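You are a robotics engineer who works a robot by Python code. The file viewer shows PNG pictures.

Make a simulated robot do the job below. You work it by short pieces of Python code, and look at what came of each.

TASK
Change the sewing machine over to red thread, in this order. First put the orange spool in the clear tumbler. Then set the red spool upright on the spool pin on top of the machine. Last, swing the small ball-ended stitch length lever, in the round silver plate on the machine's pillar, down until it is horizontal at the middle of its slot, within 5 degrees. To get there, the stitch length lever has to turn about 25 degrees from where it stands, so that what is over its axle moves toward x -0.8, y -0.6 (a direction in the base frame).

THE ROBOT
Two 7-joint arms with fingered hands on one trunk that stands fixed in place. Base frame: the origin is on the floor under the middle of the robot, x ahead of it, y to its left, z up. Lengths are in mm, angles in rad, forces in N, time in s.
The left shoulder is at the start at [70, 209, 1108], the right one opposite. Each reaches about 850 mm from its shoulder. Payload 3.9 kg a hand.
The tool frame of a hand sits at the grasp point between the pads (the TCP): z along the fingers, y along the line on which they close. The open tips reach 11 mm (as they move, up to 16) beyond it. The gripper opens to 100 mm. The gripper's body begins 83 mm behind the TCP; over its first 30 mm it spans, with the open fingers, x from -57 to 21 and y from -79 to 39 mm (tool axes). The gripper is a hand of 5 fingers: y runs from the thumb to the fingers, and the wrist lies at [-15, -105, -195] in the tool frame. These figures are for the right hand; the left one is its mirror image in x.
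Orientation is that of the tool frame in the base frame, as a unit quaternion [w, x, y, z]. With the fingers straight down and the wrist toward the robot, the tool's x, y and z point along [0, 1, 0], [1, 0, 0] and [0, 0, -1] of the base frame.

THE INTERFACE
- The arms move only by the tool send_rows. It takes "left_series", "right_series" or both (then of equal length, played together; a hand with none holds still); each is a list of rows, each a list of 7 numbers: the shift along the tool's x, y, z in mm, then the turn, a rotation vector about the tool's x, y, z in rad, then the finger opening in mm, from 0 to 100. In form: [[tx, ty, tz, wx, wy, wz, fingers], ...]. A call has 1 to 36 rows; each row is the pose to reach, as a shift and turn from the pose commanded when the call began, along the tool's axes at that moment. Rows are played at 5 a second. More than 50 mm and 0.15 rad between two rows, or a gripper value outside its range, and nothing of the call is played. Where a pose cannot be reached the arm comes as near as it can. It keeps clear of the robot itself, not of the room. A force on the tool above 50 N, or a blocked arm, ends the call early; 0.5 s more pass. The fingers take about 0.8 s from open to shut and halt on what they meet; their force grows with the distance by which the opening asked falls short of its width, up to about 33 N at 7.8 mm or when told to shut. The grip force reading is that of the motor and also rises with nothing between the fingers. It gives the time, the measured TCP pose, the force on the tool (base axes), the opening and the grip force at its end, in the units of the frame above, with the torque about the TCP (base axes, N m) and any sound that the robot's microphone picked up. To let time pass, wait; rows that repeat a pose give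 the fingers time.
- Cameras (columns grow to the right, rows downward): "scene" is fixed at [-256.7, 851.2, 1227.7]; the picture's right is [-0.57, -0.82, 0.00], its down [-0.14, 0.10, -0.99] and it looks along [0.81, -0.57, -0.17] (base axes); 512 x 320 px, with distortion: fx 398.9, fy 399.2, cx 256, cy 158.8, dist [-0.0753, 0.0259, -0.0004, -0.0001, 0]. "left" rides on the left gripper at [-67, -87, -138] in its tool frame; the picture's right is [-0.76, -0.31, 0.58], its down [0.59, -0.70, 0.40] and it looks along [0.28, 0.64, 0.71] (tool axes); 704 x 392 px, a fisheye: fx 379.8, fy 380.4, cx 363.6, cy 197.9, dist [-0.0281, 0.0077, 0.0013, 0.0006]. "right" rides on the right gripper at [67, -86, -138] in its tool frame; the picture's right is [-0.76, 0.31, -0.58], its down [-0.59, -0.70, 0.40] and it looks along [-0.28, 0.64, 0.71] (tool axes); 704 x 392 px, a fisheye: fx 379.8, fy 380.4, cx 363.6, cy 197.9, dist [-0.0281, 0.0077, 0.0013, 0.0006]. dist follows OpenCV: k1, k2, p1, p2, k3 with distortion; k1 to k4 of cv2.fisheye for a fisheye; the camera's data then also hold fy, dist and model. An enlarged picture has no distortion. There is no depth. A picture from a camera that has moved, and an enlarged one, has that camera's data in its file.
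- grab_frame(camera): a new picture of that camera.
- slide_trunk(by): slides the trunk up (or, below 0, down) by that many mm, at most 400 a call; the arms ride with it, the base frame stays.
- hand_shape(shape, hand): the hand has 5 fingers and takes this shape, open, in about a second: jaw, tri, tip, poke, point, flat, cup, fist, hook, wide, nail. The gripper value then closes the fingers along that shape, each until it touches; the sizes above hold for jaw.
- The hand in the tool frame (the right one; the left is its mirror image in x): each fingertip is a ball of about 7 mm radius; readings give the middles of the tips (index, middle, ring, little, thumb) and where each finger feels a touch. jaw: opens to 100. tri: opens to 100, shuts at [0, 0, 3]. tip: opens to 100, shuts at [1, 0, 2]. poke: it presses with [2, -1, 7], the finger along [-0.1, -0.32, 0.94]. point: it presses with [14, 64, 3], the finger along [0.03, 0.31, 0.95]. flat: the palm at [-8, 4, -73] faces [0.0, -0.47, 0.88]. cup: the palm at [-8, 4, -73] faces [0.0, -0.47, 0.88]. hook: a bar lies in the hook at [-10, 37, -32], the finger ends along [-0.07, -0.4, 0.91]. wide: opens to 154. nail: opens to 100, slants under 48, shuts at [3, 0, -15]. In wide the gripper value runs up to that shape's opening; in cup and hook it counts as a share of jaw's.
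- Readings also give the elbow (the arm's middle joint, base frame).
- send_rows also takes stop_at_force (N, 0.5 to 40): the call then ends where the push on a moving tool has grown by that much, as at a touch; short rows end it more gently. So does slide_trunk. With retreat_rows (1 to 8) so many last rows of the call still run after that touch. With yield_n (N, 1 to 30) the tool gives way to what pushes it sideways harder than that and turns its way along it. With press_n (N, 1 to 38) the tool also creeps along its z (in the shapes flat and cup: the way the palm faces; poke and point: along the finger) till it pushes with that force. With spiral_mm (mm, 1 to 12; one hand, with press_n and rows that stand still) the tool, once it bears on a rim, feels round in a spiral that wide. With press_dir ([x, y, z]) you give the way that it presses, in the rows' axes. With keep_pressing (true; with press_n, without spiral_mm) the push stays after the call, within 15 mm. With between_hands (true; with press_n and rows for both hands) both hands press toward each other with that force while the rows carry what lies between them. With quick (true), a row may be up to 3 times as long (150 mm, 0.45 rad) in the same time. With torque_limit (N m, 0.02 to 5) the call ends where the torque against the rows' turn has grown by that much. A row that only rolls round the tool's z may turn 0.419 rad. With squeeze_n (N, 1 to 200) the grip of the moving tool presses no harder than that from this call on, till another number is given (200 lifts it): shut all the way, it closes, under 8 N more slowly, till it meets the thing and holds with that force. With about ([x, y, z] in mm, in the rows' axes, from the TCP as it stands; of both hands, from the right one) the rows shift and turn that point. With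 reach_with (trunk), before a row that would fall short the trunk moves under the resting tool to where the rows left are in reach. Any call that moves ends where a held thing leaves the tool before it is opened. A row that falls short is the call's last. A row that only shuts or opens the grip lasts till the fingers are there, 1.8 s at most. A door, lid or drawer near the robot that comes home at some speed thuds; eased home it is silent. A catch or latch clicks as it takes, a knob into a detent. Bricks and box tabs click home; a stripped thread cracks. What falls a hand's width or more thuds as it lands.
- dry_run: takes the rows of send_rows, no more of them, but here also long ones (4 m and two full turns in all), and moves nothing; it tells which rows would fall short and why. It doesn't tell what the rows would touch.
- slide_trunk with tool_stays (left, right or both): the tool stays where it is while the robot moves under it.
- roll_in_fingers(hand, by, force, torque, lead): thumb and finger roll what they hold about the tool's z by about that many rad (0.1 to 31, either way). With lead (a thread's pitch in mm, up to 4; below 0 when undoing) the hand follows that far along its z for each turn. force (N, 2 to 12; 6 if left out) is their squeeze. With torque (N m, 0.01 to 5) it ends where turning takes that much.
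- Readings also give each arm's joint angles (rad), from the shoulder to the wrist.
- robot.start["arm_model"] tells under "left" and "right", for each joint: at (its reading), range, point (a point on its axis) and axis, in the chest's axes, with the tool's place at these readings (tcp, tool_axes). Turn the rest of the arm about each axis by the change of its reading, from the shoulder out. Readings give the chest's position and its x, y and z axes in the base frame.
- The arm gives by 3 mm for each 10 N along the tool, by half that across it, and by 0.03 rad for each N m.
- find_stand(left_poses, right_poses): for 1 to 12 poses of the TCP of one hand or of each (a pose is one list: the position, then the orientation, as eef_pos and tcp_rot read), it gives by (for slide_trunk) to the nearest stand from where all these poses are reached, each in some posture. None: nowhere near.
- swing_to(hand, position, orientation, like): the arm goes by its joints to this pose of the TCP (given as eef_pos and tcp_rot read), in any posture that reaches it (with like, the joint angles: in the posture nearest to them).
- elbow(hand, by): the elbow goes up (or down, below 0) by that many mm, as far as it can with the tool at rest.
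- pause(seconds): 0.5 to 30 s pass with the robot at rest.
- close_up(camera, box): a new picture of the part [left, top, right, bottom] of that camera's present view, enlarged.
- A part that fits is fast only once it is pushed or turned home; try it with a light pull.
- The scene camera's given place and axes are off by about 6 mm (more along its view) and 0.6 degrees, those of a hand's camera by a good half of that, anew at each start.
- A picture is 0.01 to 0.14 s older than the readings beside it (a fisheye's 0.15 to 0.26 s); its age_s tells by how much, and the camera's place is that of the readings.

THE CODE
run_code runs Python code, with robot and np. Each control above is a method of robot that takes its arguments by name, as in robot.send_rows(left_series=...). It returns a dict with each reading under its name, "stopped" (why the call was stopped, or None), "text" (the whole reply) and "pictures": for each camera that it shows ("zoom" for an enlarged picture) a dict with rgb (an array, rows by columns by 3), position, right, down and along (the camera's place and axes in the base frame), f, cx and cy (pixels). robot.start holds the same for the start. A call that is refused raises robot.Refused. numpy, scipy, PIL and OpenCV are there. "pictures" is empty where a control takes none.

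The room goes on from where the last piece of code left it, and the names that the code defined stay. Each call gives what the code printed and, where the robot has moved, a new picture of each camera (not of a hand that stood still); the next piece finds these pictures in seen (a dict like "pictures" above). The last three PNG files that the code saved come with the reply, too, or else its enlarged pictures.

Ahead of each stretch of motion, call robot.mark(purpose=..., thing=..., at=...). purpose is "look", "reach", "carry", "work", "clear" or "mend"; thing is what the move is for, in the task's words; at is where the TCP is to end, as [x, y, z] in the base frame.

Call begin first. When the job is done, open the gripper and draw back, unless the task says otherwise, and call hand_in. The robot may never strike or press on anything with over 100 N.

Request:
begin()

```text
The code runs in /workdir/runs/start0.
t: 0.0
left_eef_pos: [256.6, 534.3, 1240.4]
left_tcp_rot: [0.0, 0.707, 0.707, 0.0]
left_ft_force: [-0.2, 0.2, 0.3]
left_torque: [0.04, 0.0, 0.01]
left_opening: 99.8
left_grasp_force: 0.1
left_shape: jaw
left_fingertips: [[-5.8, 55.4, -0.1], [10.6, 57.1, 4.0], [28.4, 58.5, -0.1], [43.1, 53.3, -21.3], [-0.5, -57.3, 2.9]]
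left_joint angles: [2.73, -0.073, -1.724, 1.606, -2.834, 2.135, 0.791]
left_elbow: [183.5, 214.2, 1376.4]
right_eef_pos: [350.5, 100.1, 1260.5]
right_tcp_rot: [0.0, 0.432, 0.902, 0.0]
right_ft_force: [-0.3, -0.4, 0.7]
right_torque: [0.0, 0.02, 0.02]
right_opening: 100.0
right_grasp_force: 0.2
right_shape: jaw
right_fingertips: [[4.7, 54.7, 0.0], [-10.8, 56.9, 3.9], [-28.2, 57.3, -0.5], [-42.2, 52.6, -21.3], [0.5, -57.4, 2.7]]
right_joint angles: [2.543, 0.386, 1.632, 1.662, 1.604, 1.646, -2.878]
right_elbow: [224.7, -289.1, 1339.7]
trunk travel left (down, up): [-750.0, 90.0]
chest position: [0.4, -0.0, 1109.0]
chest axes: [[1.0, 0.0, 0.0], [0.0, 1.0, 0.0], [0.0, 0.0, 1.0]]
at 0 s; pictures: scene, right, left
```

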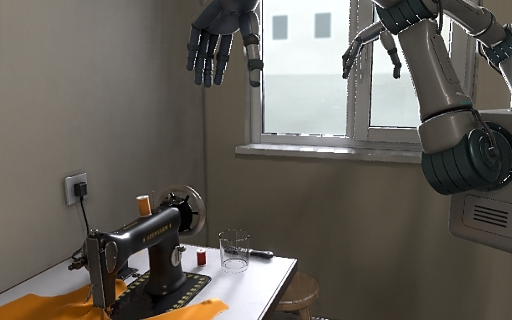

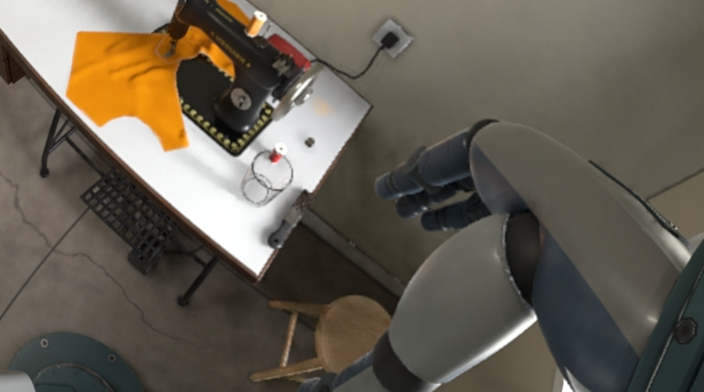

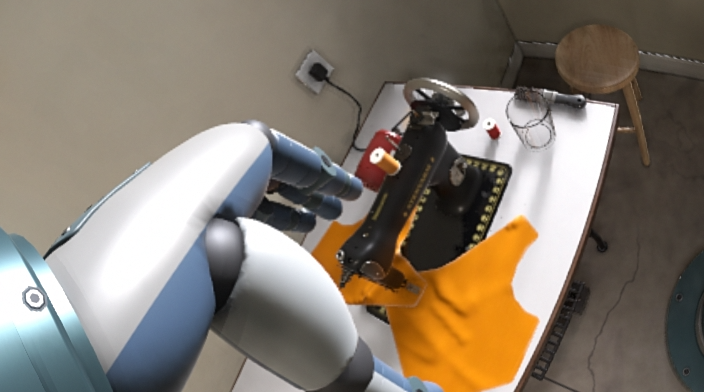

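```python
import json, cv2
from PIL import Image
print(robot.start.keys())
for k,v in robot.start['pictures'].items():
    print(k,{a:b for a,b in v.items() if a!='rgb'})
print(robot.start['arm_model'])
Z={}
def zoom(cam,box,name):
    r=robot.close_up(camera=cam,box=box)
    p=r['pictures']['zoom']
    Z[name]=p
    Image.fromarray(p['rgb']).save(name+'.png')
    print(name,p['rgb'].shape,{a:b for a,b in p.items() if a!='rgb'})
    return p
zoom('scene',[110,170,290,320],'s0')
zoom('right',[190,0,340,220],'r0')
zoom('left',[350,60,600,230],'l0')
```

```text
dict_keys(['stopped', 'text', 't', 'left_eef_pos', 'left_tcp_rot', 'left_ft_force', 'left_torque', 'left_opening', 'left_grasp_force', 'left_shape', 'left_fingertips', 'left_joint angles', 'left_elbow', 'right_eef_pos', 'right_tcp_rot', 'right_ft_force', 'right_torque', 'right_opening', 'right_grasp_force', 'right_shape', 'right_fingertips', 'right_joint angles', 'right_elbow', 'trunk travel left (down, up)', 'chest position', 'chest axes', 'pictures', 'arm_model'])
scene {'position': array([-256.7,  851.2, 1227.7]), 'right': array([-0.5743, -0.8186,  0.    ]), 'down': array([-0.141 ,  0.0989, -0.9851]), 'along': array([ 0.8064, -0.5657, -0.1722]), 'f': 398.9, 'cx': 256.0, 'cy': 158.8, 'fy': 399.2, 'dist': array([-0.0753,  0.0259, -0.0004, -0.0001,  0.    ]), 'model': 'radial', 'age_s': 0.078}
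right {'position': array([ 242.5,   98.2, 1397.1]), 'right': array([ 0.7132, -0.398 ,  0.577 ]), 'down': array([-0.1796, -0.8994, -0.3985]), 'along': array([ 0.6775,  0.1805, -0.7129]), 'f': 379.8, 'cx': 363.6, 'cy': 197.9, 'fy': 380.4, 'dist': array([-0.0281,  0.0077,  0.0013,  0.0006]), 'model': 'fisheye', 'age_s': 0.196}
left {'position': array([ 170.5,  467.3, 1376.6]), 'right': array([-0.3063, -0.757 , -0.5771]), 'down': array([-0.7036,  0.5884, -0.3985]), 'along': array([ 0.6413,  0.284 , -0.7128]), 'f': 379.8, 'cx': 363.6, 'cy': 197.9, 'fy': 380.4, 'dist': array([-0.0281,  0.0077,  0.0013,  0.0006]), 'model': 'fisheye', 'age_s': 0.209}
{'left': {'at': [2.73057, -0.07348, -1.72421, 1.60553, -2.83372, 2.13541, 0.79011], 'range': [[-1.15192, 2.96706], [-0.40143, 2.56563], [-2.56563, 2.56563], [0.03491, 2.51327], [-2.86234, 2.86234], [-2.86234, 2.86234], [-3.00197, 3.00197]], 'point': [[70.0, 139.5, 0.0], [70.0, 208.7, 0.0], [104.4, 202.4, 79.0], [181.5, 216.8, 267.2], [179.7, 322.1, 304.8], [151.1, 548.3, 326.7], [184.3, 548.4, 282.8]], 'axis': [[0.0, -1.0, 0.0], [-0.9167, 0.0, 0.3996], [-0.3985, 0.0734, -0.9142], [-0.9104, -0.1524, 0.3846], [0.1249, -0.9875, -0.0958], [-0.7923, -0.6094, 0.0285], [-0.602, -0.0007, 0.7985]], 'slides': [False, False, False, False, False, False, False], 'tcp': [256.4, 533.5, 131.8], 'tool_axes': [[0.0, 1.0, 0.0008], [1.0, 0.0001, 0.0002], [0.0002, 0.0008, -1.0]]}, 'right': {'at': [2.54225, 0.38607, 1.63241, 1.66225, 1.60326, 1.64497, -2.87787], 'range': [[-1.15192, 2.96706], [-0.40143, 2.56563], [-2.56563, 2.56563], [0.03491, 2.51327], [-2.86234, 2.86234], [-2.86234, 2.86234], [-3.00197, 3.00197]], 'point': [[70.0, -139.5, 0.0], [70.0, -208.8, 0.0], [115.1, -241.3, 66.1], [225.3, -289.8, 230.6], [253.4, -195.5, 283.7], [279.2, 23.3, 346.4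], [304.9, 44.1, 302.5]], 'axis': [[0.0, -1.0, 0.0], [0.8257, 0.0, -0.564], [0.5225, -0.3766, 0.765], [-0.8372, -0.057, 0.5438], [0.1128, 0.9552, 0.2737], [-0.4302, 0.7276, -0.5344], [0.4681, 0.3774, -0.799]], 'slides': [False, False, False, False, False, False, False], 'tcp': [351.5, 101.0, 151.4], 'tool_axes': [[-0.6264, 0.7795, 0.0012], [0.7795, 0.6264, -0.0006], [-0.0012, 0.0005, -1.0]]}}
s0 (320, 512, 3) {'position': array([-256.7,  851.2, 1227.7]), 'right': array([-0.5743, -0.8186,  0.    ]), 'down': array([-0.141 ,  0.0989, -0.9851]), 'along': array([ 0.8064, -0.5657, -0.1722]), 'f': 832.0, 'cx': 375.5, 'cy': -23.5, 'age_s': 0.078}
r0 (704, 704, 3) {'position': array([ 242.5,   98.2, 1397.1]), 'right': array([ 0.7132, -0.398 ,  0.577 ]), 'down': array([-0.1796, -0.8994, -0.3985]), 'along': array([ 0.6775,  0.1805, -0.7129]), 'f': 1010.8, 'cx': 664.6, 'cy': 640.2, 'age_s': 0.196}
l0 (704, 704, 3) {'position': array([ 170.5,  467.3, 1376.6]), 'right': array([-0.3063, -0.757 , -0.5771]), 'down': array([-0.7036,  0.5884, -0.3985]), 'along': array([ 0.6413,  0.284 , -0.7128]), 'f': 869.1, 'cx': 32.5, 'cy': 504.5, 'age_s': 0.209}
at 0 s; pictures: s0.png, r0.png, l0.png
```

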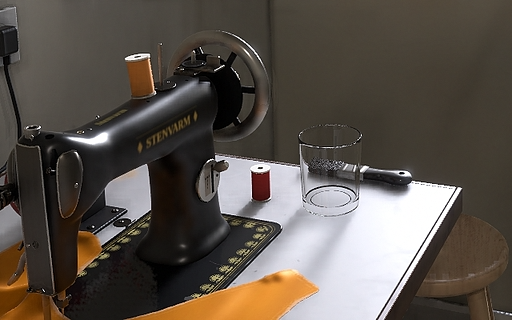

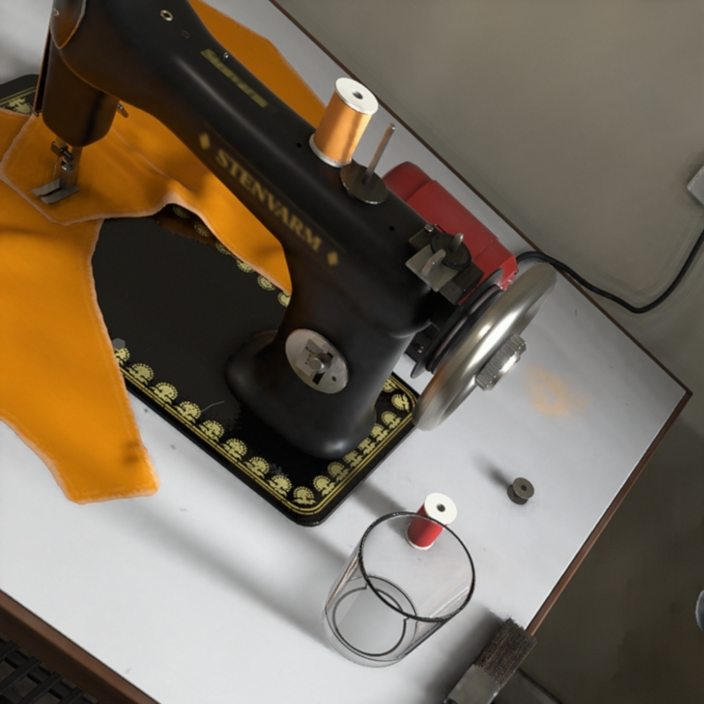

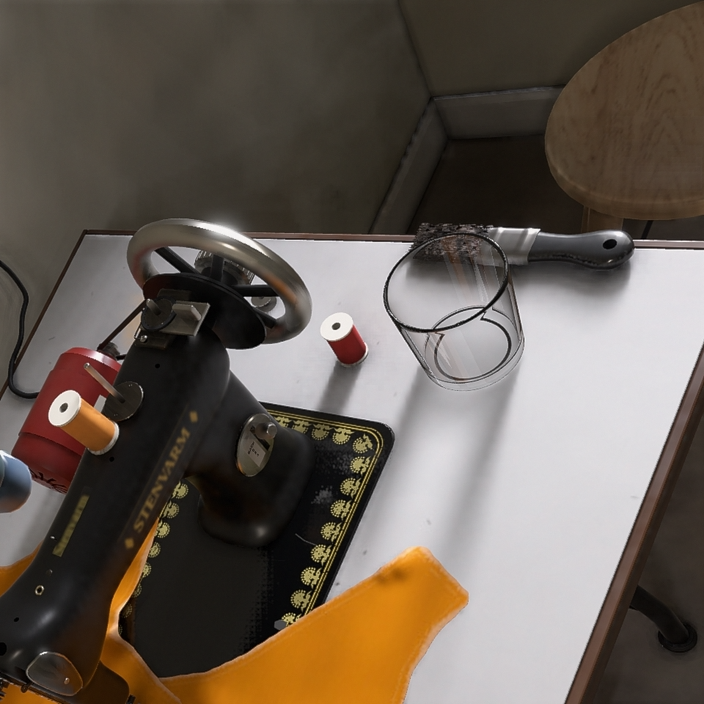

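```python
zoom('scene',[128,183,178,223],'s1')
zoom('right',[238,2,298,62],'r1')
zoom('left',[360,120,430,190],'l1')
```

```text
s1 (320, 512, 3) {'position': array([-256.7,  851.2, 1227.7]), 'right': array([-0.5743, -0.8186,  0.    ]), 'down': array([-0.141 ,  0.0989, -0.9851]), 'along': array([ 0.8064, -0.5657, -0.1722]), 'f': 3151.4, 'cx': 1075.5, 'cy': -191.7, 'age_s': 0.078}
r1 (704, 704, 3) {'position': array([ 242.5,   98.2, 1397.1]), 'right': array([ 0.7132, -0.398 ,  0.577 ]), 'down': array([-0.1796, -0.8994, -0.3985]), 'along': array([ 0.6775,  0.1805, -0.7129]), 'f': 2626.2, 'cx': 1096.3, 'cy': 1634.3, 'age_s': 0.196}
l1 (704, 704, 3) {'position': array([ 170.5,  467.3, 1376.6]), 'right': array([-0.3063, -0.757 , -0.5771]), 'down': array([-0.7036,  0.5884, -0.3985]), 'along': array([ 0.6413,  0.284 , -0.7128]), 'f': 2626.2, 'cx': 128.9, 'cy': 655.2, 'age_s': 0.209}
at 0 s; pictures: s1.png, r1.png, l1.png
```

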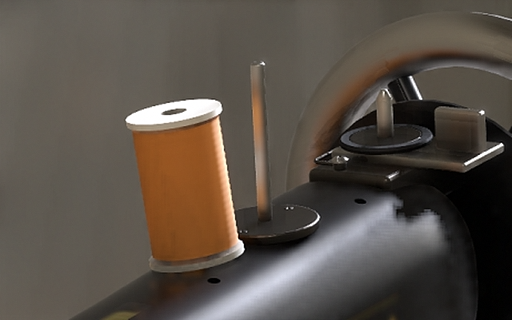

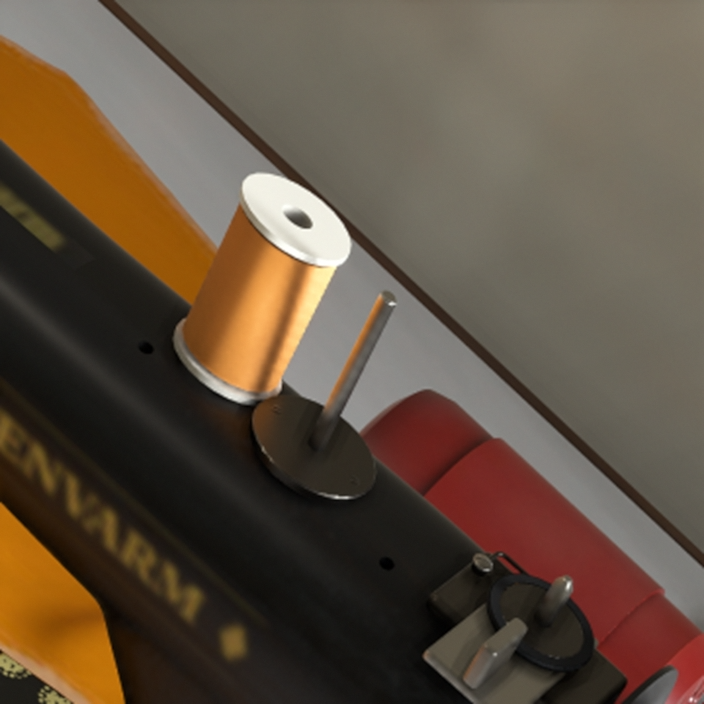

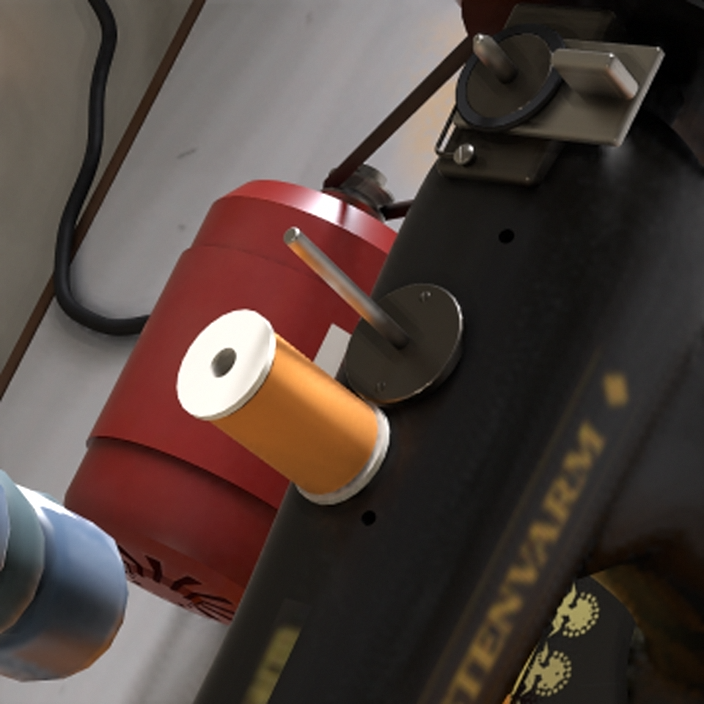

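```python
zoom('scene',[160,236,220,276],'s2')
zoom('right',[216,74,266,124],'r2')
zoom('left',[433,147,483,197],'l2')
```

```text
s2 (320, 512, 3) {'position': array([-256.7,  851.2, 1227.7]), 'right': array([-0.5743, -0.8186,  0.    ]), 'down': array([-0.141 ,  0.0989, -0.9851]), 'along': array([ 0.8064, -0.5657, -0.1722]), 'f': 3112.6, 'cx': 775.3, 'cy': -603.9, 'age_s': 0.078}
r2 (704, 704, 3) {'position': array([ 242.5,   98.2, 1397.1]), 'right': array([ 0.7132, -0.398 ,  0.577 ]), 'down': array([-0.1796, -0.8994, -0.3985]), 'along': array([ 0.6775,  0.1805, -0.7129]), 'f': 2626.2, 'cx': 1266.5, 'cy': 1089.3, 'age_s': 0.196}
l2 (704, 704, 3) {'position': array([ 170.5,  467.3, 1376.6]), 'right': array([-0.3063, -0.757 , -0.5771]), 'down': array([-0.7036,  0.5884, -0.3985]), 'along': array([ 0.6413,  0.284 , -0.7128]), 'f': 2626.2, 'cx': -322.2, 'cy': 538.4, 'age_s': 0.209}
at 0 s; pictures: s2.png, r2.png, l2.png
```

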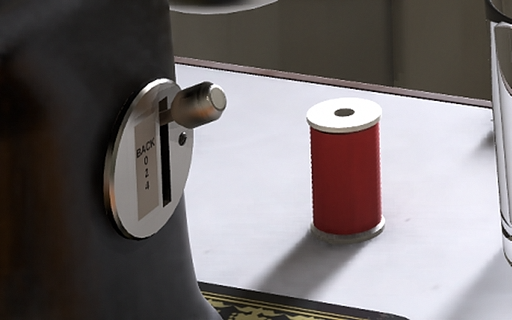

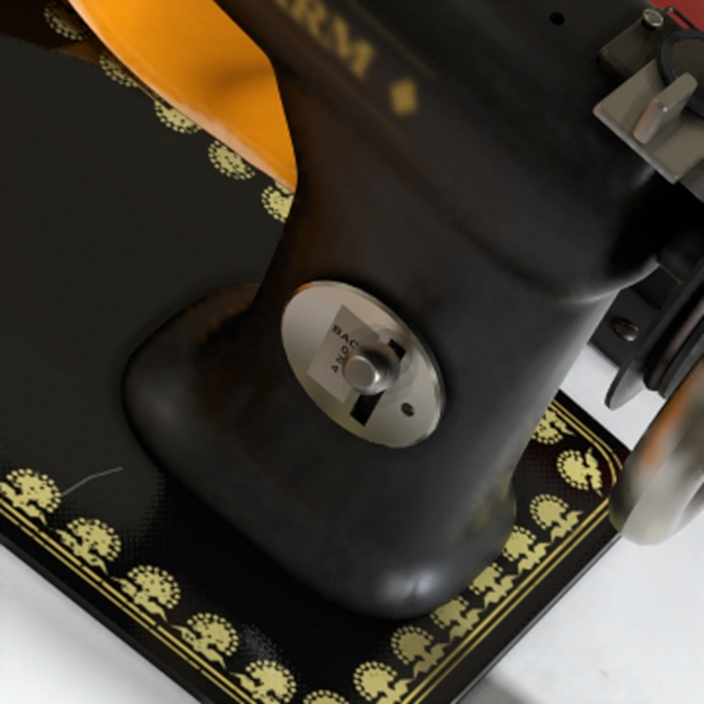

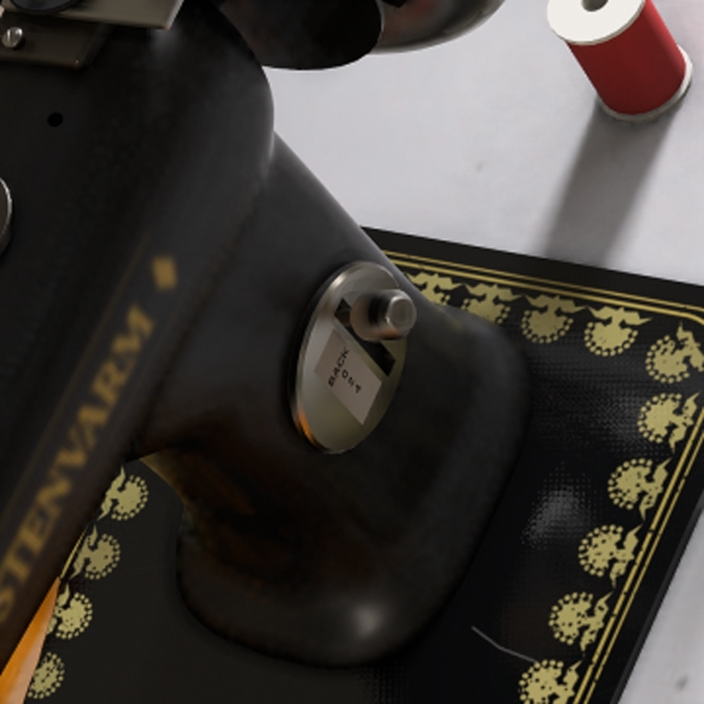

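```python
zoom('scene',[188,224,268,276],'s3')
zoom('right',[232,135,307,210],'r3')
zoom('left',[478,80,563,165],'l3')
```

```text
s3 (320, 512, 3) {'position': array([-256.7,  851.2, 1227.7]), 'right': array([-0.5743, -0.8186,  0.    ]), 'down': array([-0.141 ,  0.0989, -0.9851]), 'along': array([ 0.8064, -0.5657, -0.1722]), 'f': 2413.8, 'cx': 426.9, 'cy': -395.0, 'age_s': 0.078}
r3 (704, 704, 3) {'position': array([ 242.5,   98.2, 1397.1]), 'right': array([ 0.7132, -0.398 ,  0.577 ]), 'down': array([-0.1796, -0.8994, -0.3985]), 'along': array([ 0.6775,  0.1805, -0.7129]), 'f': 2626.2, 'cx': 1030.1, 'cy': 537.8, 'age_s': 0.196}
l3 (704, 704, 3) {'position': array([ 170.5,  467.3, 1376.6]), 'right': array([-0.3063, -0.757 , -0.5771]), 'down': array([-0.7036,  0.5884, -0.3985]), 'along': array([ 0.6413,  0.284 , -0.7128]), 'f': 2373.1, 'cx': -741.2, 'cy': 885.1, 'age_s': 0.209}
at 0 s; pictures: s3.png, r3.png, l3.png
```

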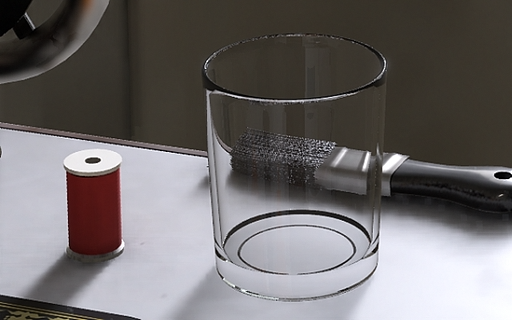

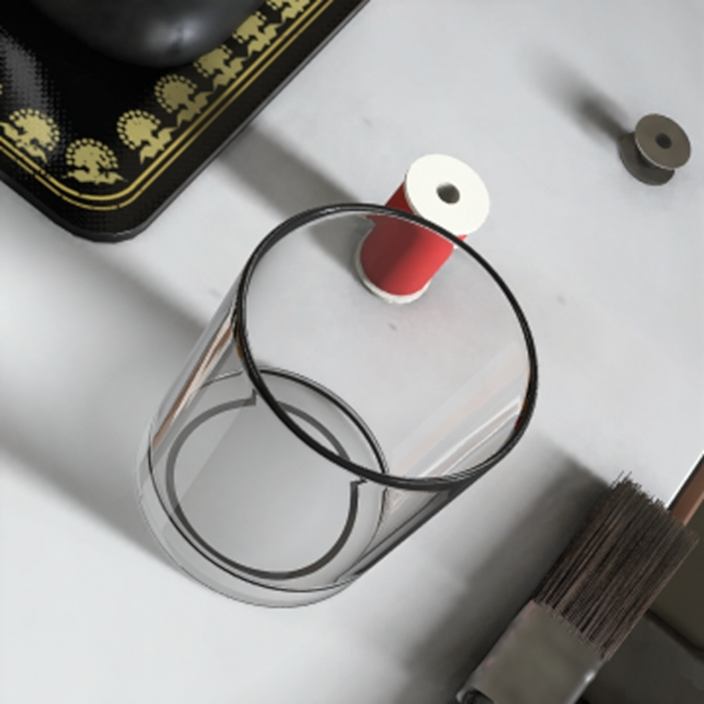

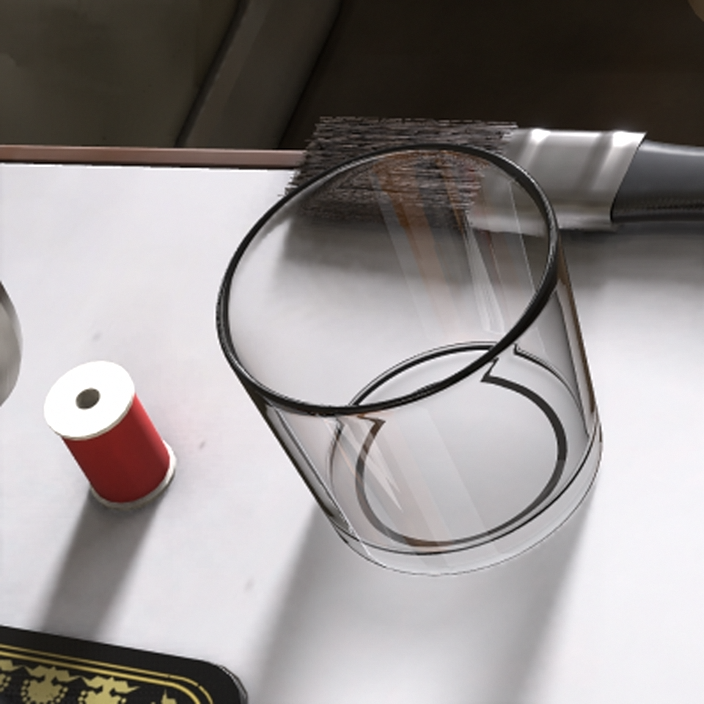

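```python
from scipy.spatial.transform import Rotation as Rot
from scipy.optimize import least_squares
np.set_printoptions(precision=2,suppress=True,linewidth=150)
def ray(p,u,v):
    if 'model' in p and p['model']=='fisheye':
        K=np.array([[p['f'],0,p['cx']],[0,p['fy'],p['cy']],[0,0,1]])
        x,y=cv2.fisheye.undistortPoints(np.array([[[u,v]]],float),K,np.array(p['dist'],float))[0,0]
    elif 'model' in p:
        K=np.array([[p['f'],0,p['cx']],[0,p['fy'],p['cy']],[0,0,1]])
        x,y=cv2.undistortPoints(np.array([[[u,v]]],float),K,np.array(p['dist'],float))[0,0]
    else:
        x,y=(u-p['cx'])/p['f'],(v-p['cy'])/p['f']
    d=x*p['right']+y*p['down']+p['along']
    return np.array(p['position'],float),d/np.linalg.norm(d)
def proj(p,X):
    X=np.atleast_2d(np.array(X,float))-p['position']
    c=np.stack([X@p['right'],X@p['down'],X@p['along']],1)
    if 'model' in p:
        K=np.array([[p['f'],0,p['cx']],[0,p['fy'],p['cy']],[0,0,1]])
        if p['model']=='fisheye':
            return cv2.fisheye.projectPoints(c[None],np.zeros(3),np.zeros(3),K,np.array(p['dist'],float))[0][0]
        return cv2.projectPoints(c,np.zeros(3),np.zeros(3),K,np.array(p['dist'],float))[0][:,0]
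    return np.stack([p['cx']+p['f']*c[:,0]/c[:,2],p['cy']+p['f']*c[:,1]/c[:,2]],1)
def tri(obs,name=''):
    A=np.zeros((3,3));b=np.zeros(3);rs=[]
    for n,u,v in obs:
        o,d=ray(Z[n] if isinstance(n,str) else n,u,v);M=np.eye(3)-np.outer(d,d)
        A+=M;b+=M@o;rs.append((o,M))
    X=np.linalg.solve(A,b)
    print(name,X,'res',[round(float(np.linalg.norm(M@(X-o))),1) for o,M in rs])
    return X
def onz(n,u,v,z):
    o,d=ray(Z[n] if isinstance(n,str) else n,u,v);return o+d*(z-o[2])/d[2]
OB={'or_top':[('s1',174,112),('r1',297,216),('l1',224,362)],
'pin_top':[('s1',258,64),('r1',388,298),('l1',292,236)],
'pin_base':[('s1',265,219),('r1',318,444),('l1',402,340)],
'hole1':[('s1',214,281),('r1',146,347),('l1',368,518)],
'hole2':[('s1',360,201),('r1',387,563),('l1',506,236)],
'bobbin_pin':[('s1',384,91),('r1',565,582),('l1',481,40)],
'red_top':[('s3',93,160),('r3',448,193),('l3',88,399)],
'lever_end':[('s2',217,98),('r2',362,374),('l2',400,312)],
'screw':[('s2',182,139),('r2',407,409)],
'tumb_top':[('s3',294,67),('r3',387,346),('l3',388,279)],
}
for k,o in OB.items():
    tri(o,k)
    if len(o)==3: tri(o[1:],'   rl')
```

```text
or_top [573.18 572.21 992.82] res [3.2, 4.1, 6.1]
   rl [579.59 577.37 984.07] res [3.8, 3.8]
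pin_top [ 582.54  544.29 1000.03] res [3.4, 4.0, 6.1]
   rl [589.01 548.89 991.37] res [3.7, 3.7]
pin_base [582.91 544.03 954.46] res [3.4, 4.3, 6.5]
   rl [589.39 548.66 944.89] res [4.2, 4.2]
hole1 [550.72 571.08 950.09] res [3.3, 4.4, 6.5]
   rl [557.33 576.78 939.64] res [4.0, 4.0]
hole2 [590.18 512.43 952.24] res [3.5, 4.2, 6.5]
   rl [596.7  516.47 942.62] res [4.0, 4.0]
bobbin_pin [619.98 491.13 975.29] res [3.9, 3.8, 6.4]
   rl [626.32 494.34 966.57] res [3.8, 3.8]
red_top [649.68 393.81 799.67] res [4.2, 4.8, 7.7]
   rl [657.95 396.01 785.6 ] res [4.7, 4.7]
lever_end [563.04 480.23 855.29] res [3.7, 4.6, 6.9]
   rl [569.55 484.07 842.78] res [4.2, 4.2]
screw [587.81 480.82 836.77] res [1.1, 1.1]
tumb_top [581.92 329.38 849.18] res [5.3, 4.3, 7.6]
   rl [587.24 329.49 837.4 ] res [4.5, 4.5]
at 0 s; pictures: none, as the robot has not moved
```

```python
zoom('scene',[140,178,260,278],'s4')
zoom('right',[255,45,345,135],'r4')
zoom('left',[395,62,495,162],'l4')
```

```text
s4 (320, 512, 3) {'position': array([-256.7,  851.2, 1227.7]), 'right': array([-0.57, -0.82,  0.  ]), 'down': array([-0.14,  0.1 , -0.99]), 'along': array([ 0.81, -0.57, -0.17]), 'f': 1258.0, 'cx': 434.8, 'cy': -60.7, 'age_s': 0.078}
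r4 (704, 704, 3) {'position': array([ 242.5,   98.2, 1397.1]), 'right': array([ 0.71, -0.4 ,  0.58]), 'down': array([-0.18, -0.9 , -0.4 ]), 'along': array([ 0.68,  0.18, -0.71]), 'f': 2566.4, 'cx': 818.6, 'cy': 1132.7, 'age_s': 0.196}
l4 (704, 704, 3) {'position': array([ 170.5,  467.3, 1376.6]), 'right': array([-0.31, -0.76, -0.58]), 'down': array([-0.7 ,  0.59, -0.4 ]), 'along': array([ 0.64,  0.28, -0.71]), 'f': 2358.9, 'cx': -195.1, 'cy': 927.3, 'age_s': 0.209}
at 0 s; pictures: s4.png, r4.png, l4.png
```

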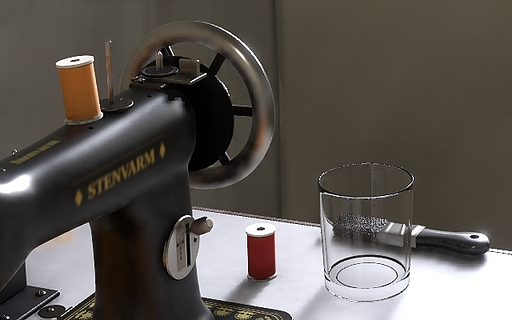

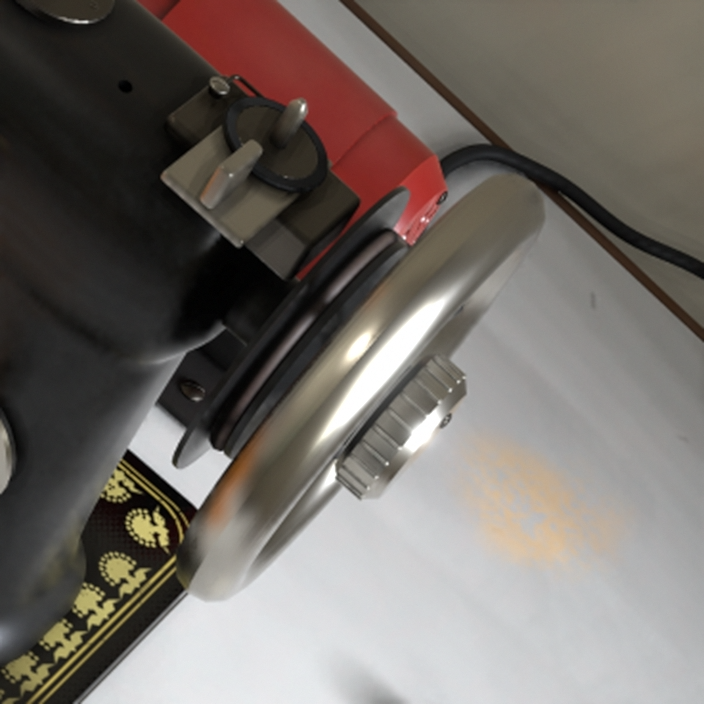

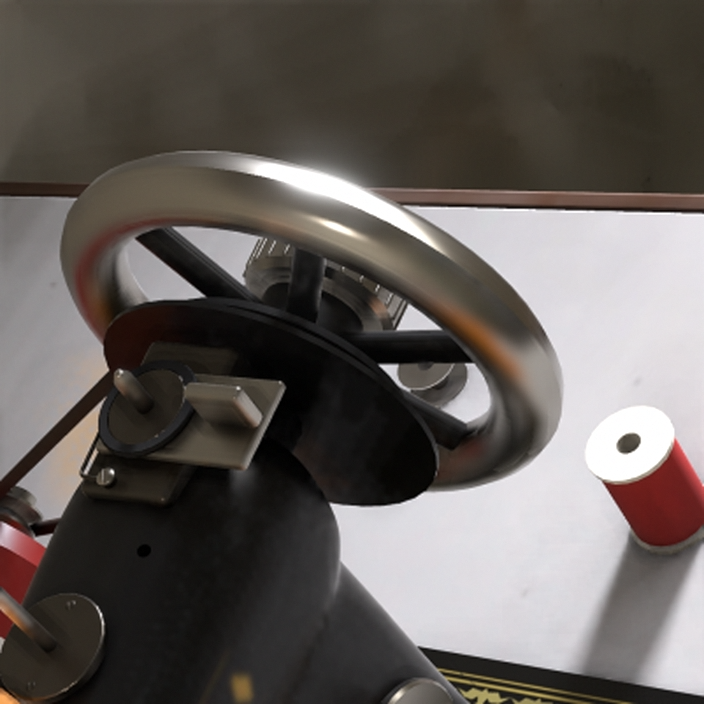

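```python
zoom('scene',[150,0,310,100],'s5')
zoom('scene',[320,0,448,85],'s6')
print(robot.start['text'])
print([m for m in dir(robot) if not m.startswith('_')])
```

```text
s5 (320, 512, 3) {'position': array([-256.7,  851.2, 1227.7]), 'right': array([-0.57, -0.82,  0.  ]), 'down': array([-0.14,  0.1 , -0.99]), 'along': array([ 0.81, -0.57, -0.17]), 'f': 1247.6, 'cx': 338.9, 'cy': 504.0, 'age_s': 0.078}
s6 (320, 512, 3) {'position': array([-256.7,  851.2, 1227.7]), 'right': array([-0.57, -0.82,  0.  ]), 'down': array([-0.14,  0.1 , -0.99]), 'along': array([ 0.81, -0.57, -0.17]), 'f': 1435.4, 'cx': -214.6, 'cy': 586.3, 'age_s': 0.078}
t: 0.0
left_eef_pos: [256.6, 534.3, 1240.4]
left_tcp_rot: [0.0, 0.707, 0.707, 0.0]
left_ft_force: [-0.2, 0.2, 0.3]
left_torque: [0.04, 0.0, 0.01]
left_opening: 99.8
left_grasp_force: 0.1
left_shape: jaw
left_fingertips: [[-5.8, 55.4, -0.1], [10.6, 57.1, 4.0], [28.4, 58.5, -0.1], [43.1, 53.3, -21.3], [-0.5, -57.3, 2.9]]
left_joint angles: [2.73, -0.073, -1.724, 1.606, -2.834, 2.135, 0.791]
left_elbow: [183.5, 214.2, 1376.4]
right_eef_pos: [350.5, 100.1, 1260.5]
right_tcp_rot: [0.0, 0.432, 0.902, 0.0]
right_ft_force: [-0.3, -0.4, 0.7]
right_torque: [0.0, 0.02, 0.02]
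right_opening: 100.0
right_grasp_force: 0.2
right_shape: jaw
right_fingertips: [[4.7, 54.7, 0.0], [-10.8, 56.9, 3.9], [-28.2, 57.3, -0.5], [-42.2, 52.6, -21.3], [0.5, -57.4, 2.7]]
right_joint angles: [2.543, 0.386, 1.632, 1.662, 1.604, 1.646, -2.878]
right_elbow: [224.7, -289.1, 1339.7]
trunk travel left (down, up): [-750.0, 90.0]
chest position: [0.4, -0.0, 1109.0]
chest axes: [[1.0, 0.0, 0.0], [0.0, 1.0, 0.0], [0.0, 0.0, 1.0]]
['Refused', 'start']
at 0 s; pictures: s5.png, s6.png
```

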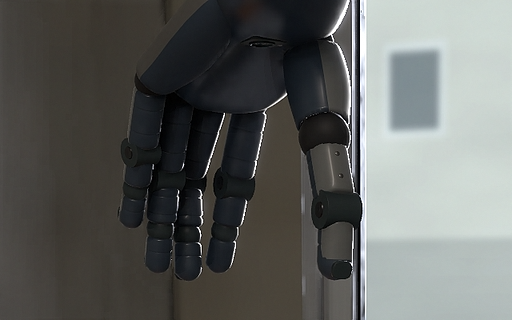

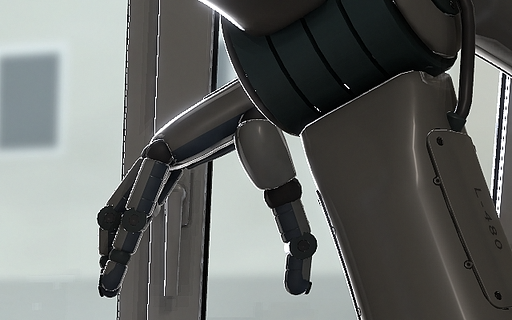

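```python
def q2R(q): return Rot.from_quat([q[1],q[2],q[3],q[0]]).as_matrix()
def R2q(R):
    q=Rot.from_matrix(R).as_quat(); return [float(q[3]),float(q[0]),float(q[1]),float(q[2])]
S=robot.start
def tips(r,h='left'):
    return np.array(r[h+'_eef_pos'])+np.array(r[h+'_fingertips'])@q2R(r[h+'_tcp_rot']).T
def overlay(p,pts,name,rad=None,scale=2,lines=()):
    im=p['rgb'].copy()
    im=(255*(im/255.)**0.7).astype(np.uint8)
    im=cv2.resize(im,None,fx=scale,fy=scale,interpolation=cv2.INTER_CUBIC)
    for X in pts:
        u,v=proj(p,X)[0]
        r=3 if rad is None else rad*p['f']/np.dot(np.array(X)-p['position'],p['along'])*scale
        c=(int(round(((u+.5)*scale-.5)*8)),int(round(((v+.5)*scale-.5)*8)))
        cv2.circle(im,c,int(r*8),(0,255,0),1,cv2.LINE_AA,3)
    for L in lines:
        uv=proj(p,L)
        cv2.polylines(im,[np.round(((uv+.5)*scale-.5)*8).astype(np.int32)],False,(0,255,255),1,cv2.LINE_AA,3)
    Image.fromarray(im).save(name+'.png')
print(proj(Z['s5'],tips(S)));print(proj(Z['s6'],tips(S,'right')))
overlay(Z['s5'],tips(S),'o1',7)
overlay(Z['s6'],tips(S,'right'),'o2',7)
overlay(S['pictures']['left'],tips(S),'o3',7)
```

```text
[[216.98 260.49]
 [187.15 268.42]
 [153.96 259.8 ]
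 [130.4  214.79]
 [334.2  263.11]]
[[116.82 283.35]
 [114.54 290.31]
 [115.78 284.32]
 [125.47 253.17]
 [301.49 286.23]]
at 0 s; pictures: o1.png, o2.png, o3.png
```

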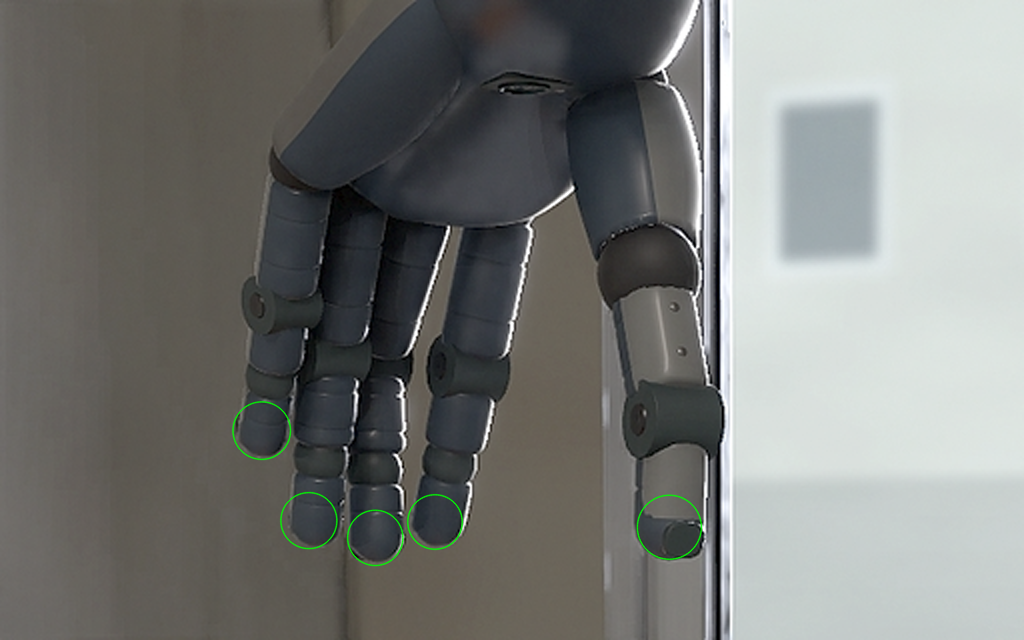

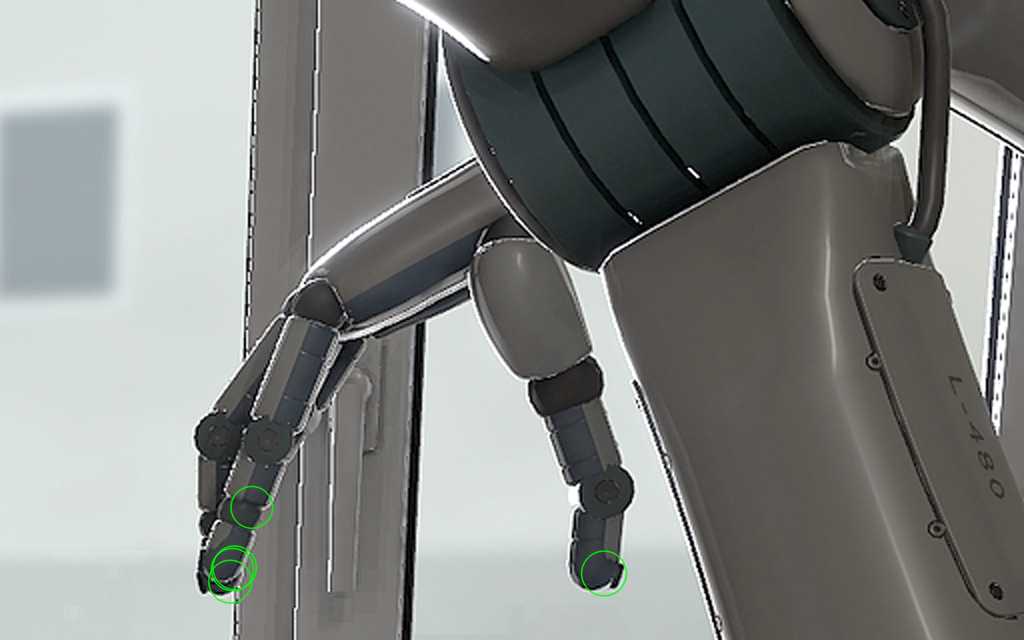

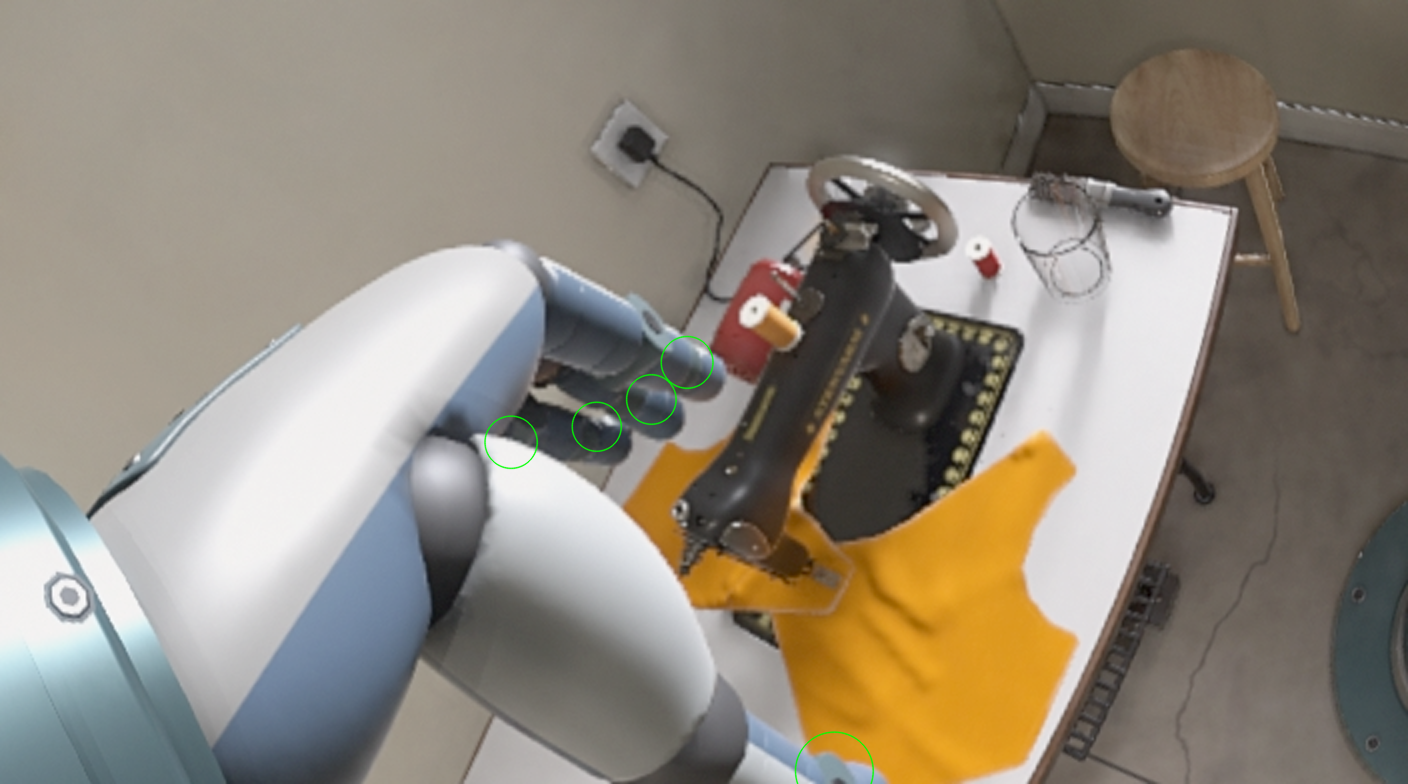

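```python
CAM={'s':'scene','r':'right','l':'left'}
def corr(p,c):
    q=dict(p)
    B=np.stack([p['right'],p['down'],p['along']],1)
    U,_,Vt=np.linalg.svd(B);B=U@Vt
    q['position']=np.array(p['position'])+B@c[:3]
    B2=B@Rot.from_rotvec(c[3:6]).as_matrix()
    q['right'],q['down'],q['along']=B2.T
    return q
CAL={k:np.zeros(6) for k in 'srl'}
def C(n): return corr(Z[n],CAL[n[0]])
KNOWN=[]
tl=tips(S);tr=tips(S,'right')
KNOWN+=[('s5',220.5,260,tl[0],2.5),('s5',188.5,268,tl[1],2.5),('s5',158,260,tl[2],2.5),('s5',131,215,tl[3],2.5),('s5',335.5,265,tl[4],3)]
KNOWN+=[('s6',298.5,284,tr[4],2),('s6',110,286,tr[1],3)]
Z['lS']=S['pictures']['left'];Z['rS']=S['pictures']['right'];Z['sS']=S['pictures']['scene']
KNOWN+=[('lS',349,186.5,tl[0],2.5),('lS',329,207,tl[1],2.5),('lS',303,219,tl[2],2.5)]
OB['tab_corner']=[('s0',461,187),('lS',618.5,104),('rS',258,280)]
OB['tab_back']=[('r0',692,394),('l0',82,230)]
OB['brush_hole']=[('s3',503,174),('l0',610,243)]
OB['bob_top']=[('r3',663,141),('l4',425,362)]
OB['wind_screw']=[('s1',339,160),('r1',483,563),('l1',464,154)]
OB['plate_c1']=[('s1',504,146),('l1',663,47),('r4',240,245)]
OB['plate_c2']=[('s1',465,166),('l1',620,143),('r4',162,178)]
SIG={'tab_corner':2,'tab_back':2,'tumb_top':3,'lever_end':2,'bob_top':4,'bobbin_pin':2.5}
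def bundle(verbose=True,extra=None):
    names=list(OB);X0=[]
    import io,contextlib
    with contextlib.redirect_stdout(io.StringIO()):
        for k in names:X0.append(tri([(C(n),u,v) for n,u,v in OB[k]]))
    x0=np.concatenate([CAL[k] for k in 'srl']+X0)
    def f(x,show=False):
        cal={k:x[6*i:6*i+6] for i,k in enumerate('srl')}
        P=dict(zip(names,x[18:].reshape(-1,3)));r=[]
        cc={}
        def cam(n):
            if n not in cc:cc[n]=corr(Z[n],cal[n[0]])
            return cc[n]
        for k in names:
            for n,u,v in OB[k]:
                e=proj(cam(n),P[k])[0]-[u,v]
                d=np.linalg.norm(P[k]-Z[n]['position'])
                s=np.hypot(SIG.get(k,1.2),0.3*Z[n]['f']/d)
                r+=list(e/s)
                if show and np.abs(e/s).max()>1.5:print('  ',k,n,e)
        for n,u,v,X,s in KNOWN:
            e=proj(cam(n),X)[0]-[u,v];r+=list(e/s)
            if show and np.abs(e/s).max()>1.5:print('  known',n,e)
        r+=list(cal['s']/np.array([3.5,3.5,6,.006,.006,.006]))
        for k in 'rl':r+=list(cal[k]/np.array([2.2,2.2,3,.004,.004,.004]))
        r+=list((P['pin_top']-P['pin_base'])[:2]/.4)
        if extra: r+=list(extra(P))
        return np.array(r)
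    s=least_squares(f,x0,loss='soft_l1',x_scale=np.array([1,1,1,.002,.002,.002]*3+[1]*(3*len(names))))
    for i,k in enumerate('srl'):CAL[k]=s.x[6*i:6*i+6]
    cov=np.linalg.inv(s.jac.T@s.jac);sd=np.sqrt(np.diag(cov))[18:].reshape(-1,3)
    P=dict(zip(names,s.x[18:].reshape(-1,3)))
    if verbose:
        f(s.x,True);print('cost',s.cost)
        for k in 'srl':print(k,CAL[k][:3],CAL[k][3:]*1000)
        for k,e in zip(names,sd):print(k,P[k],e)
    return P
P=bundle()
```

```text
cost 10.497519943640457
s [-1.49 -1.8  -6.56] [-5.01  1.74  1.13]
r [-0.89 -1.15 -0.77] [ 2.9  -4.04 -1.31]
l [-2.58 -2.83  1.19] [ 4.29 -1.09 -2.61]
or_top [573.19 574.12 993.54] [2.83 1.32 2.21]
pin_top [ 582.68  546.14 1000.69] [2.84 1.28 2.15]
pin_base [582.91 546.02 955.01] [2.89 1.31 2.42]
hole1 [551.1  573.09 950.39] [2.8  1.33 2.4 ]
hole2 [590.42 514.37 952.66] [2.95 1.31 2.42]
bobbin_pin [619.94 492.98 975.91] [3.12 1.37 2.41]
red_top [650.84 395.83 798.79] [3.75 1.73 3.58]
lever_end [563.87 482.25 854.79] [3.05 1.43 3.  ]
screw [584.25 484.99 835.06] [3.19 1.47 3.15]
tumb_top [582.59 330.67 848.41] [3.22 1.81 3.23]
tab_corner [524.66 163.25 758.34] [4.82 3.89 5.05]
tab_back [1034.84  522.    752.29] [11.01  4.14  8.27]
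brush_hole [581.45 219.83 772.56] [3.82 2.66 3.76]
bob_top [757.55 421.81 768.53] [5.42 2.31 5.3 ]
wind_screw [612.52 511.45 959.27] [3.08 1.34 2.44]
plate_c1 [599.51 463.56 958.72] [2.94 1.32 2.38]
plate_c2 [585.69 482.58 958.29] [2.88 1.29 2.4 ]
at 0 s; pictures: none, as the robot has not moved
```

```python
def circ(c,r,n=(0,0,1),N=90):
    n=np.array(n,float);n/=np.linalg.norm(n)
    a=np.cross(n,[0,0,1]) if abs(n[2])<.9 else np.array([1.,0,0])
    a=a-n*(a@n);a/=np.linalg.norm(a);b=np.cross(n,a)
    t=np.linspace(0,2*np.pi,N)
    return np.array(c)+r*(np.outer(np.cos(t),a)+np.outer(np.sin(t),b))
def fitcirc(obs,c0,r0,n=(0,0,1),fix=None):
    n=np.array(n,float)
    def f(x):
        r=[]
        for nm,pts in obs:
            cam=C(nm);uv=proj(cam,circ(x[:3],x[3],n,1500))
            for p in pts:
                dd=np.linalg.norm(uv-p,axis=1);i=dd.argmin()
                t=uv[(i+1)%1499]-uv[i-1];t/=np.linalg.norm(t)
                e=np.array(p)-uv[i];r.append(t[0]*e[1]-t[1]*e[0])
        if fix is not None: r+=list((x[:2]-fix)*10)
        return r
    s=least_squares(f,list(c0)+[r0],diff_step=1e-4)
    print(s.x,'rms',np.sqrt(np.mean(s.fun**2)))
    return s.x
rim=fitcirc([('s3',[(202,76),(387,64),(298,34),(290,100)]),('r3',[(235,318),(345,203),(538,380),(430,490)]),('l3',[(217,315),(440,143),(560,245),(335,415)])],P['tumb_top'],42)
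bot=fitcirc([('s3',[(217,270),(295,301),(377,270)]),('r3',[(137,490),(180,572),(275,607)]),('l3',[(603,455),(540,541),(430,575),(360,560)])],P['tumb_top']-[0,0,90],40)
ot=fitcirc([('s1',[(126,120),(222,105),(175,99)]),('r1',[(241,195),(268,172),(351,243),(325,204-5)]),('l1',[(177,385),(243,310),(275,338),(207,418)])],P['or_top'],14)
ob=fitcirc([('s1',[(150,264),(190,272),(243,249)]),('r1',[(174,340),(200,384),(255,405)]),('l1',[(389,435),(370,481),(325,504)])],P['or_top']-[0,0,42],14)
rt=fitcirc([('s3',[(63,161),(122,159),(93,150)]),('r3',[(405,185),(440,154),(490,200)]),('l3',[(44,407),(100,361),(135,392),(80,437)])],P['red_top'],12)
rb=fitcirc([('s3',[(95,263),(125,249)]),('l3',[(176,463),(160,494),(122,508)]),('r3',[(355,262),(392,304)])],P['red_top']-[0,0,40],12)
hole=fitcirc([('s1',[(162,113),(187,110)]),('r1',[(283,211),(312,222),(298,205),(298,228)]),('l1',[(212,366),(236,358),(226,348),(222,377)])],P['or_top'],3.5)
hole=fitcirc([('r3',[(436,191),(460,195),(448,183),(448,204)]),('l3',[(76,401),(100,397),(89,388),(87,410)])],P['red_top'],3.5)
```

```text
[584.03 331.09 848.49  40.44] rms 1.1985123590154598
[584.46 331.17 758.02  35.83] rms 1.7701598664481848
[573.08 573.99 993.22  12.91] rms 1.1140805485631615
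[570.32 571.19 951.96  12.84] rms 0.8586422769945383
[651.32 395.68 797.94  13.26] rms 0.6841528696079919
[654.02 395.04 754.76  13.61] rms 0.9498702221393979
[573.18 574.08 993.63   3.43] rms 0.9259238758160199
[651.18 395.91 798.43   3.67] rms 0.5080491428373948
at 0 s; pictures: none, as the robot has not moved
```

```python
sil={'s4':[(190,21),(235,36),(263,72),(274,120),(264,162),(215,188),(140,43),(123,80)],
'r4':[(510,174),(544,210),(420,245),(280,410),(178,560),(205,601),(260,570),(520,272)],
'l4':[(61,250),(100,178),(200,151),(330,174),(450,236),(540,325),(563,400),(530,462),(470,488),(80,315)]}
def f(x):
    n=[np.cos(x[5]),np.sin(x[5]),0];c=circ(x[:3],x[3],n,720);r=[]
    for nm,pts in sil.items():
        for u,v in pts:
            o,d=ray(C(nm),u,v);w=c-o
            r.append(np.linalg.norm(w-np.outer(w@d,d),axis=1).min()-x[4])
    return r
s=least_squares(f,[650,460,925,62,9,2.2]);print(s.x,np.degrees(s.x[5]),s.fun)
WH=s.x
U=np.array([np.cos(WH[5]),np.sin(WH[5]),0]);W=np.array([U[1],-U[0],0])
print(U,W)
def uw(X): X=np.array(X)-P['pin_base']*[1,1,0];return np.array([X@U,X@W,X[2]])
for k in P:print(k,uw(P[k]))
print('wheel',uw(WH[:3]))
pl=fitcirc([('s2',[(163,79),(193,140),(140,238),(111,185)]),('r2',[(281,330),(322,282),(441,400),(398,447)]),('l2',[(362,267),(330,452),(298,395),(404,370)])],[578,490,835],25,n=-W)
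print(uw(pl[:3]))
hub=tri([(C('r4'),446,420),(C('r0'),517,359)],'x') if 0 else None
overlay(C('r4'),[], 'o1',scale=1,lines=[circ(WH[:3],WH[3],U),circ(WH[:3]-U*25,22,U),circ(WH[:3]-U*12,22,U)])
```

```text
[653.53 453.24 917.95  69.58   4.38   2.18] 124.85287098888683 [-3.79 -0.35 -0.54  0.    1.94 -3.14 -1.31 -1.1   0.67 -0.68  3.04  2.38  1.58  0.23  2.84  3.36 -4.04 -3.98 -0.03  1.95  2.13  1.49  0.01 -1.12
 -0.15 -1.36]
[-0.57  0.82  0.  ] [0.82 0.57 0.  ]
or_top [ 28.62   8.09 993.54]
pin_top [   0.23   -0.12 1000.69]
pin_base [  0.     0.   955.01]
hole1 [ 40.4  -10.63 950.39]
hole2 [-30.26 -11.92 952.66]
bobbin_pin [-64.69   0.09 975.91]
red_top [-162.07  -30.08  798.79]
lever_end [-41.45 -52.06 854.79]
screw [-50.86 -33.77 835.06]
tumb_top [-176.54 -123.32  848.41]
tab_corner [-280.82 -266.54  758.34]
tab_back [-277.98  357.14  752.29]
brush_hole [-266.85 -187.6   772.56]
bob_top [-201.73   72.34  768.53]
wind_screw [-45.29   4.55 959.27]
plate_c1 [-77.16 -33.49 958.72]
plate_c2 [-53.65 -33.97 958.29]
wheel [-116.5     4.93  917.95]
[575.52 498.37 835.13  23.9 ] rms 1.2679921764207103
[-34.88 -33.29 835.13]
at 0 s; pictures: o1.png
```

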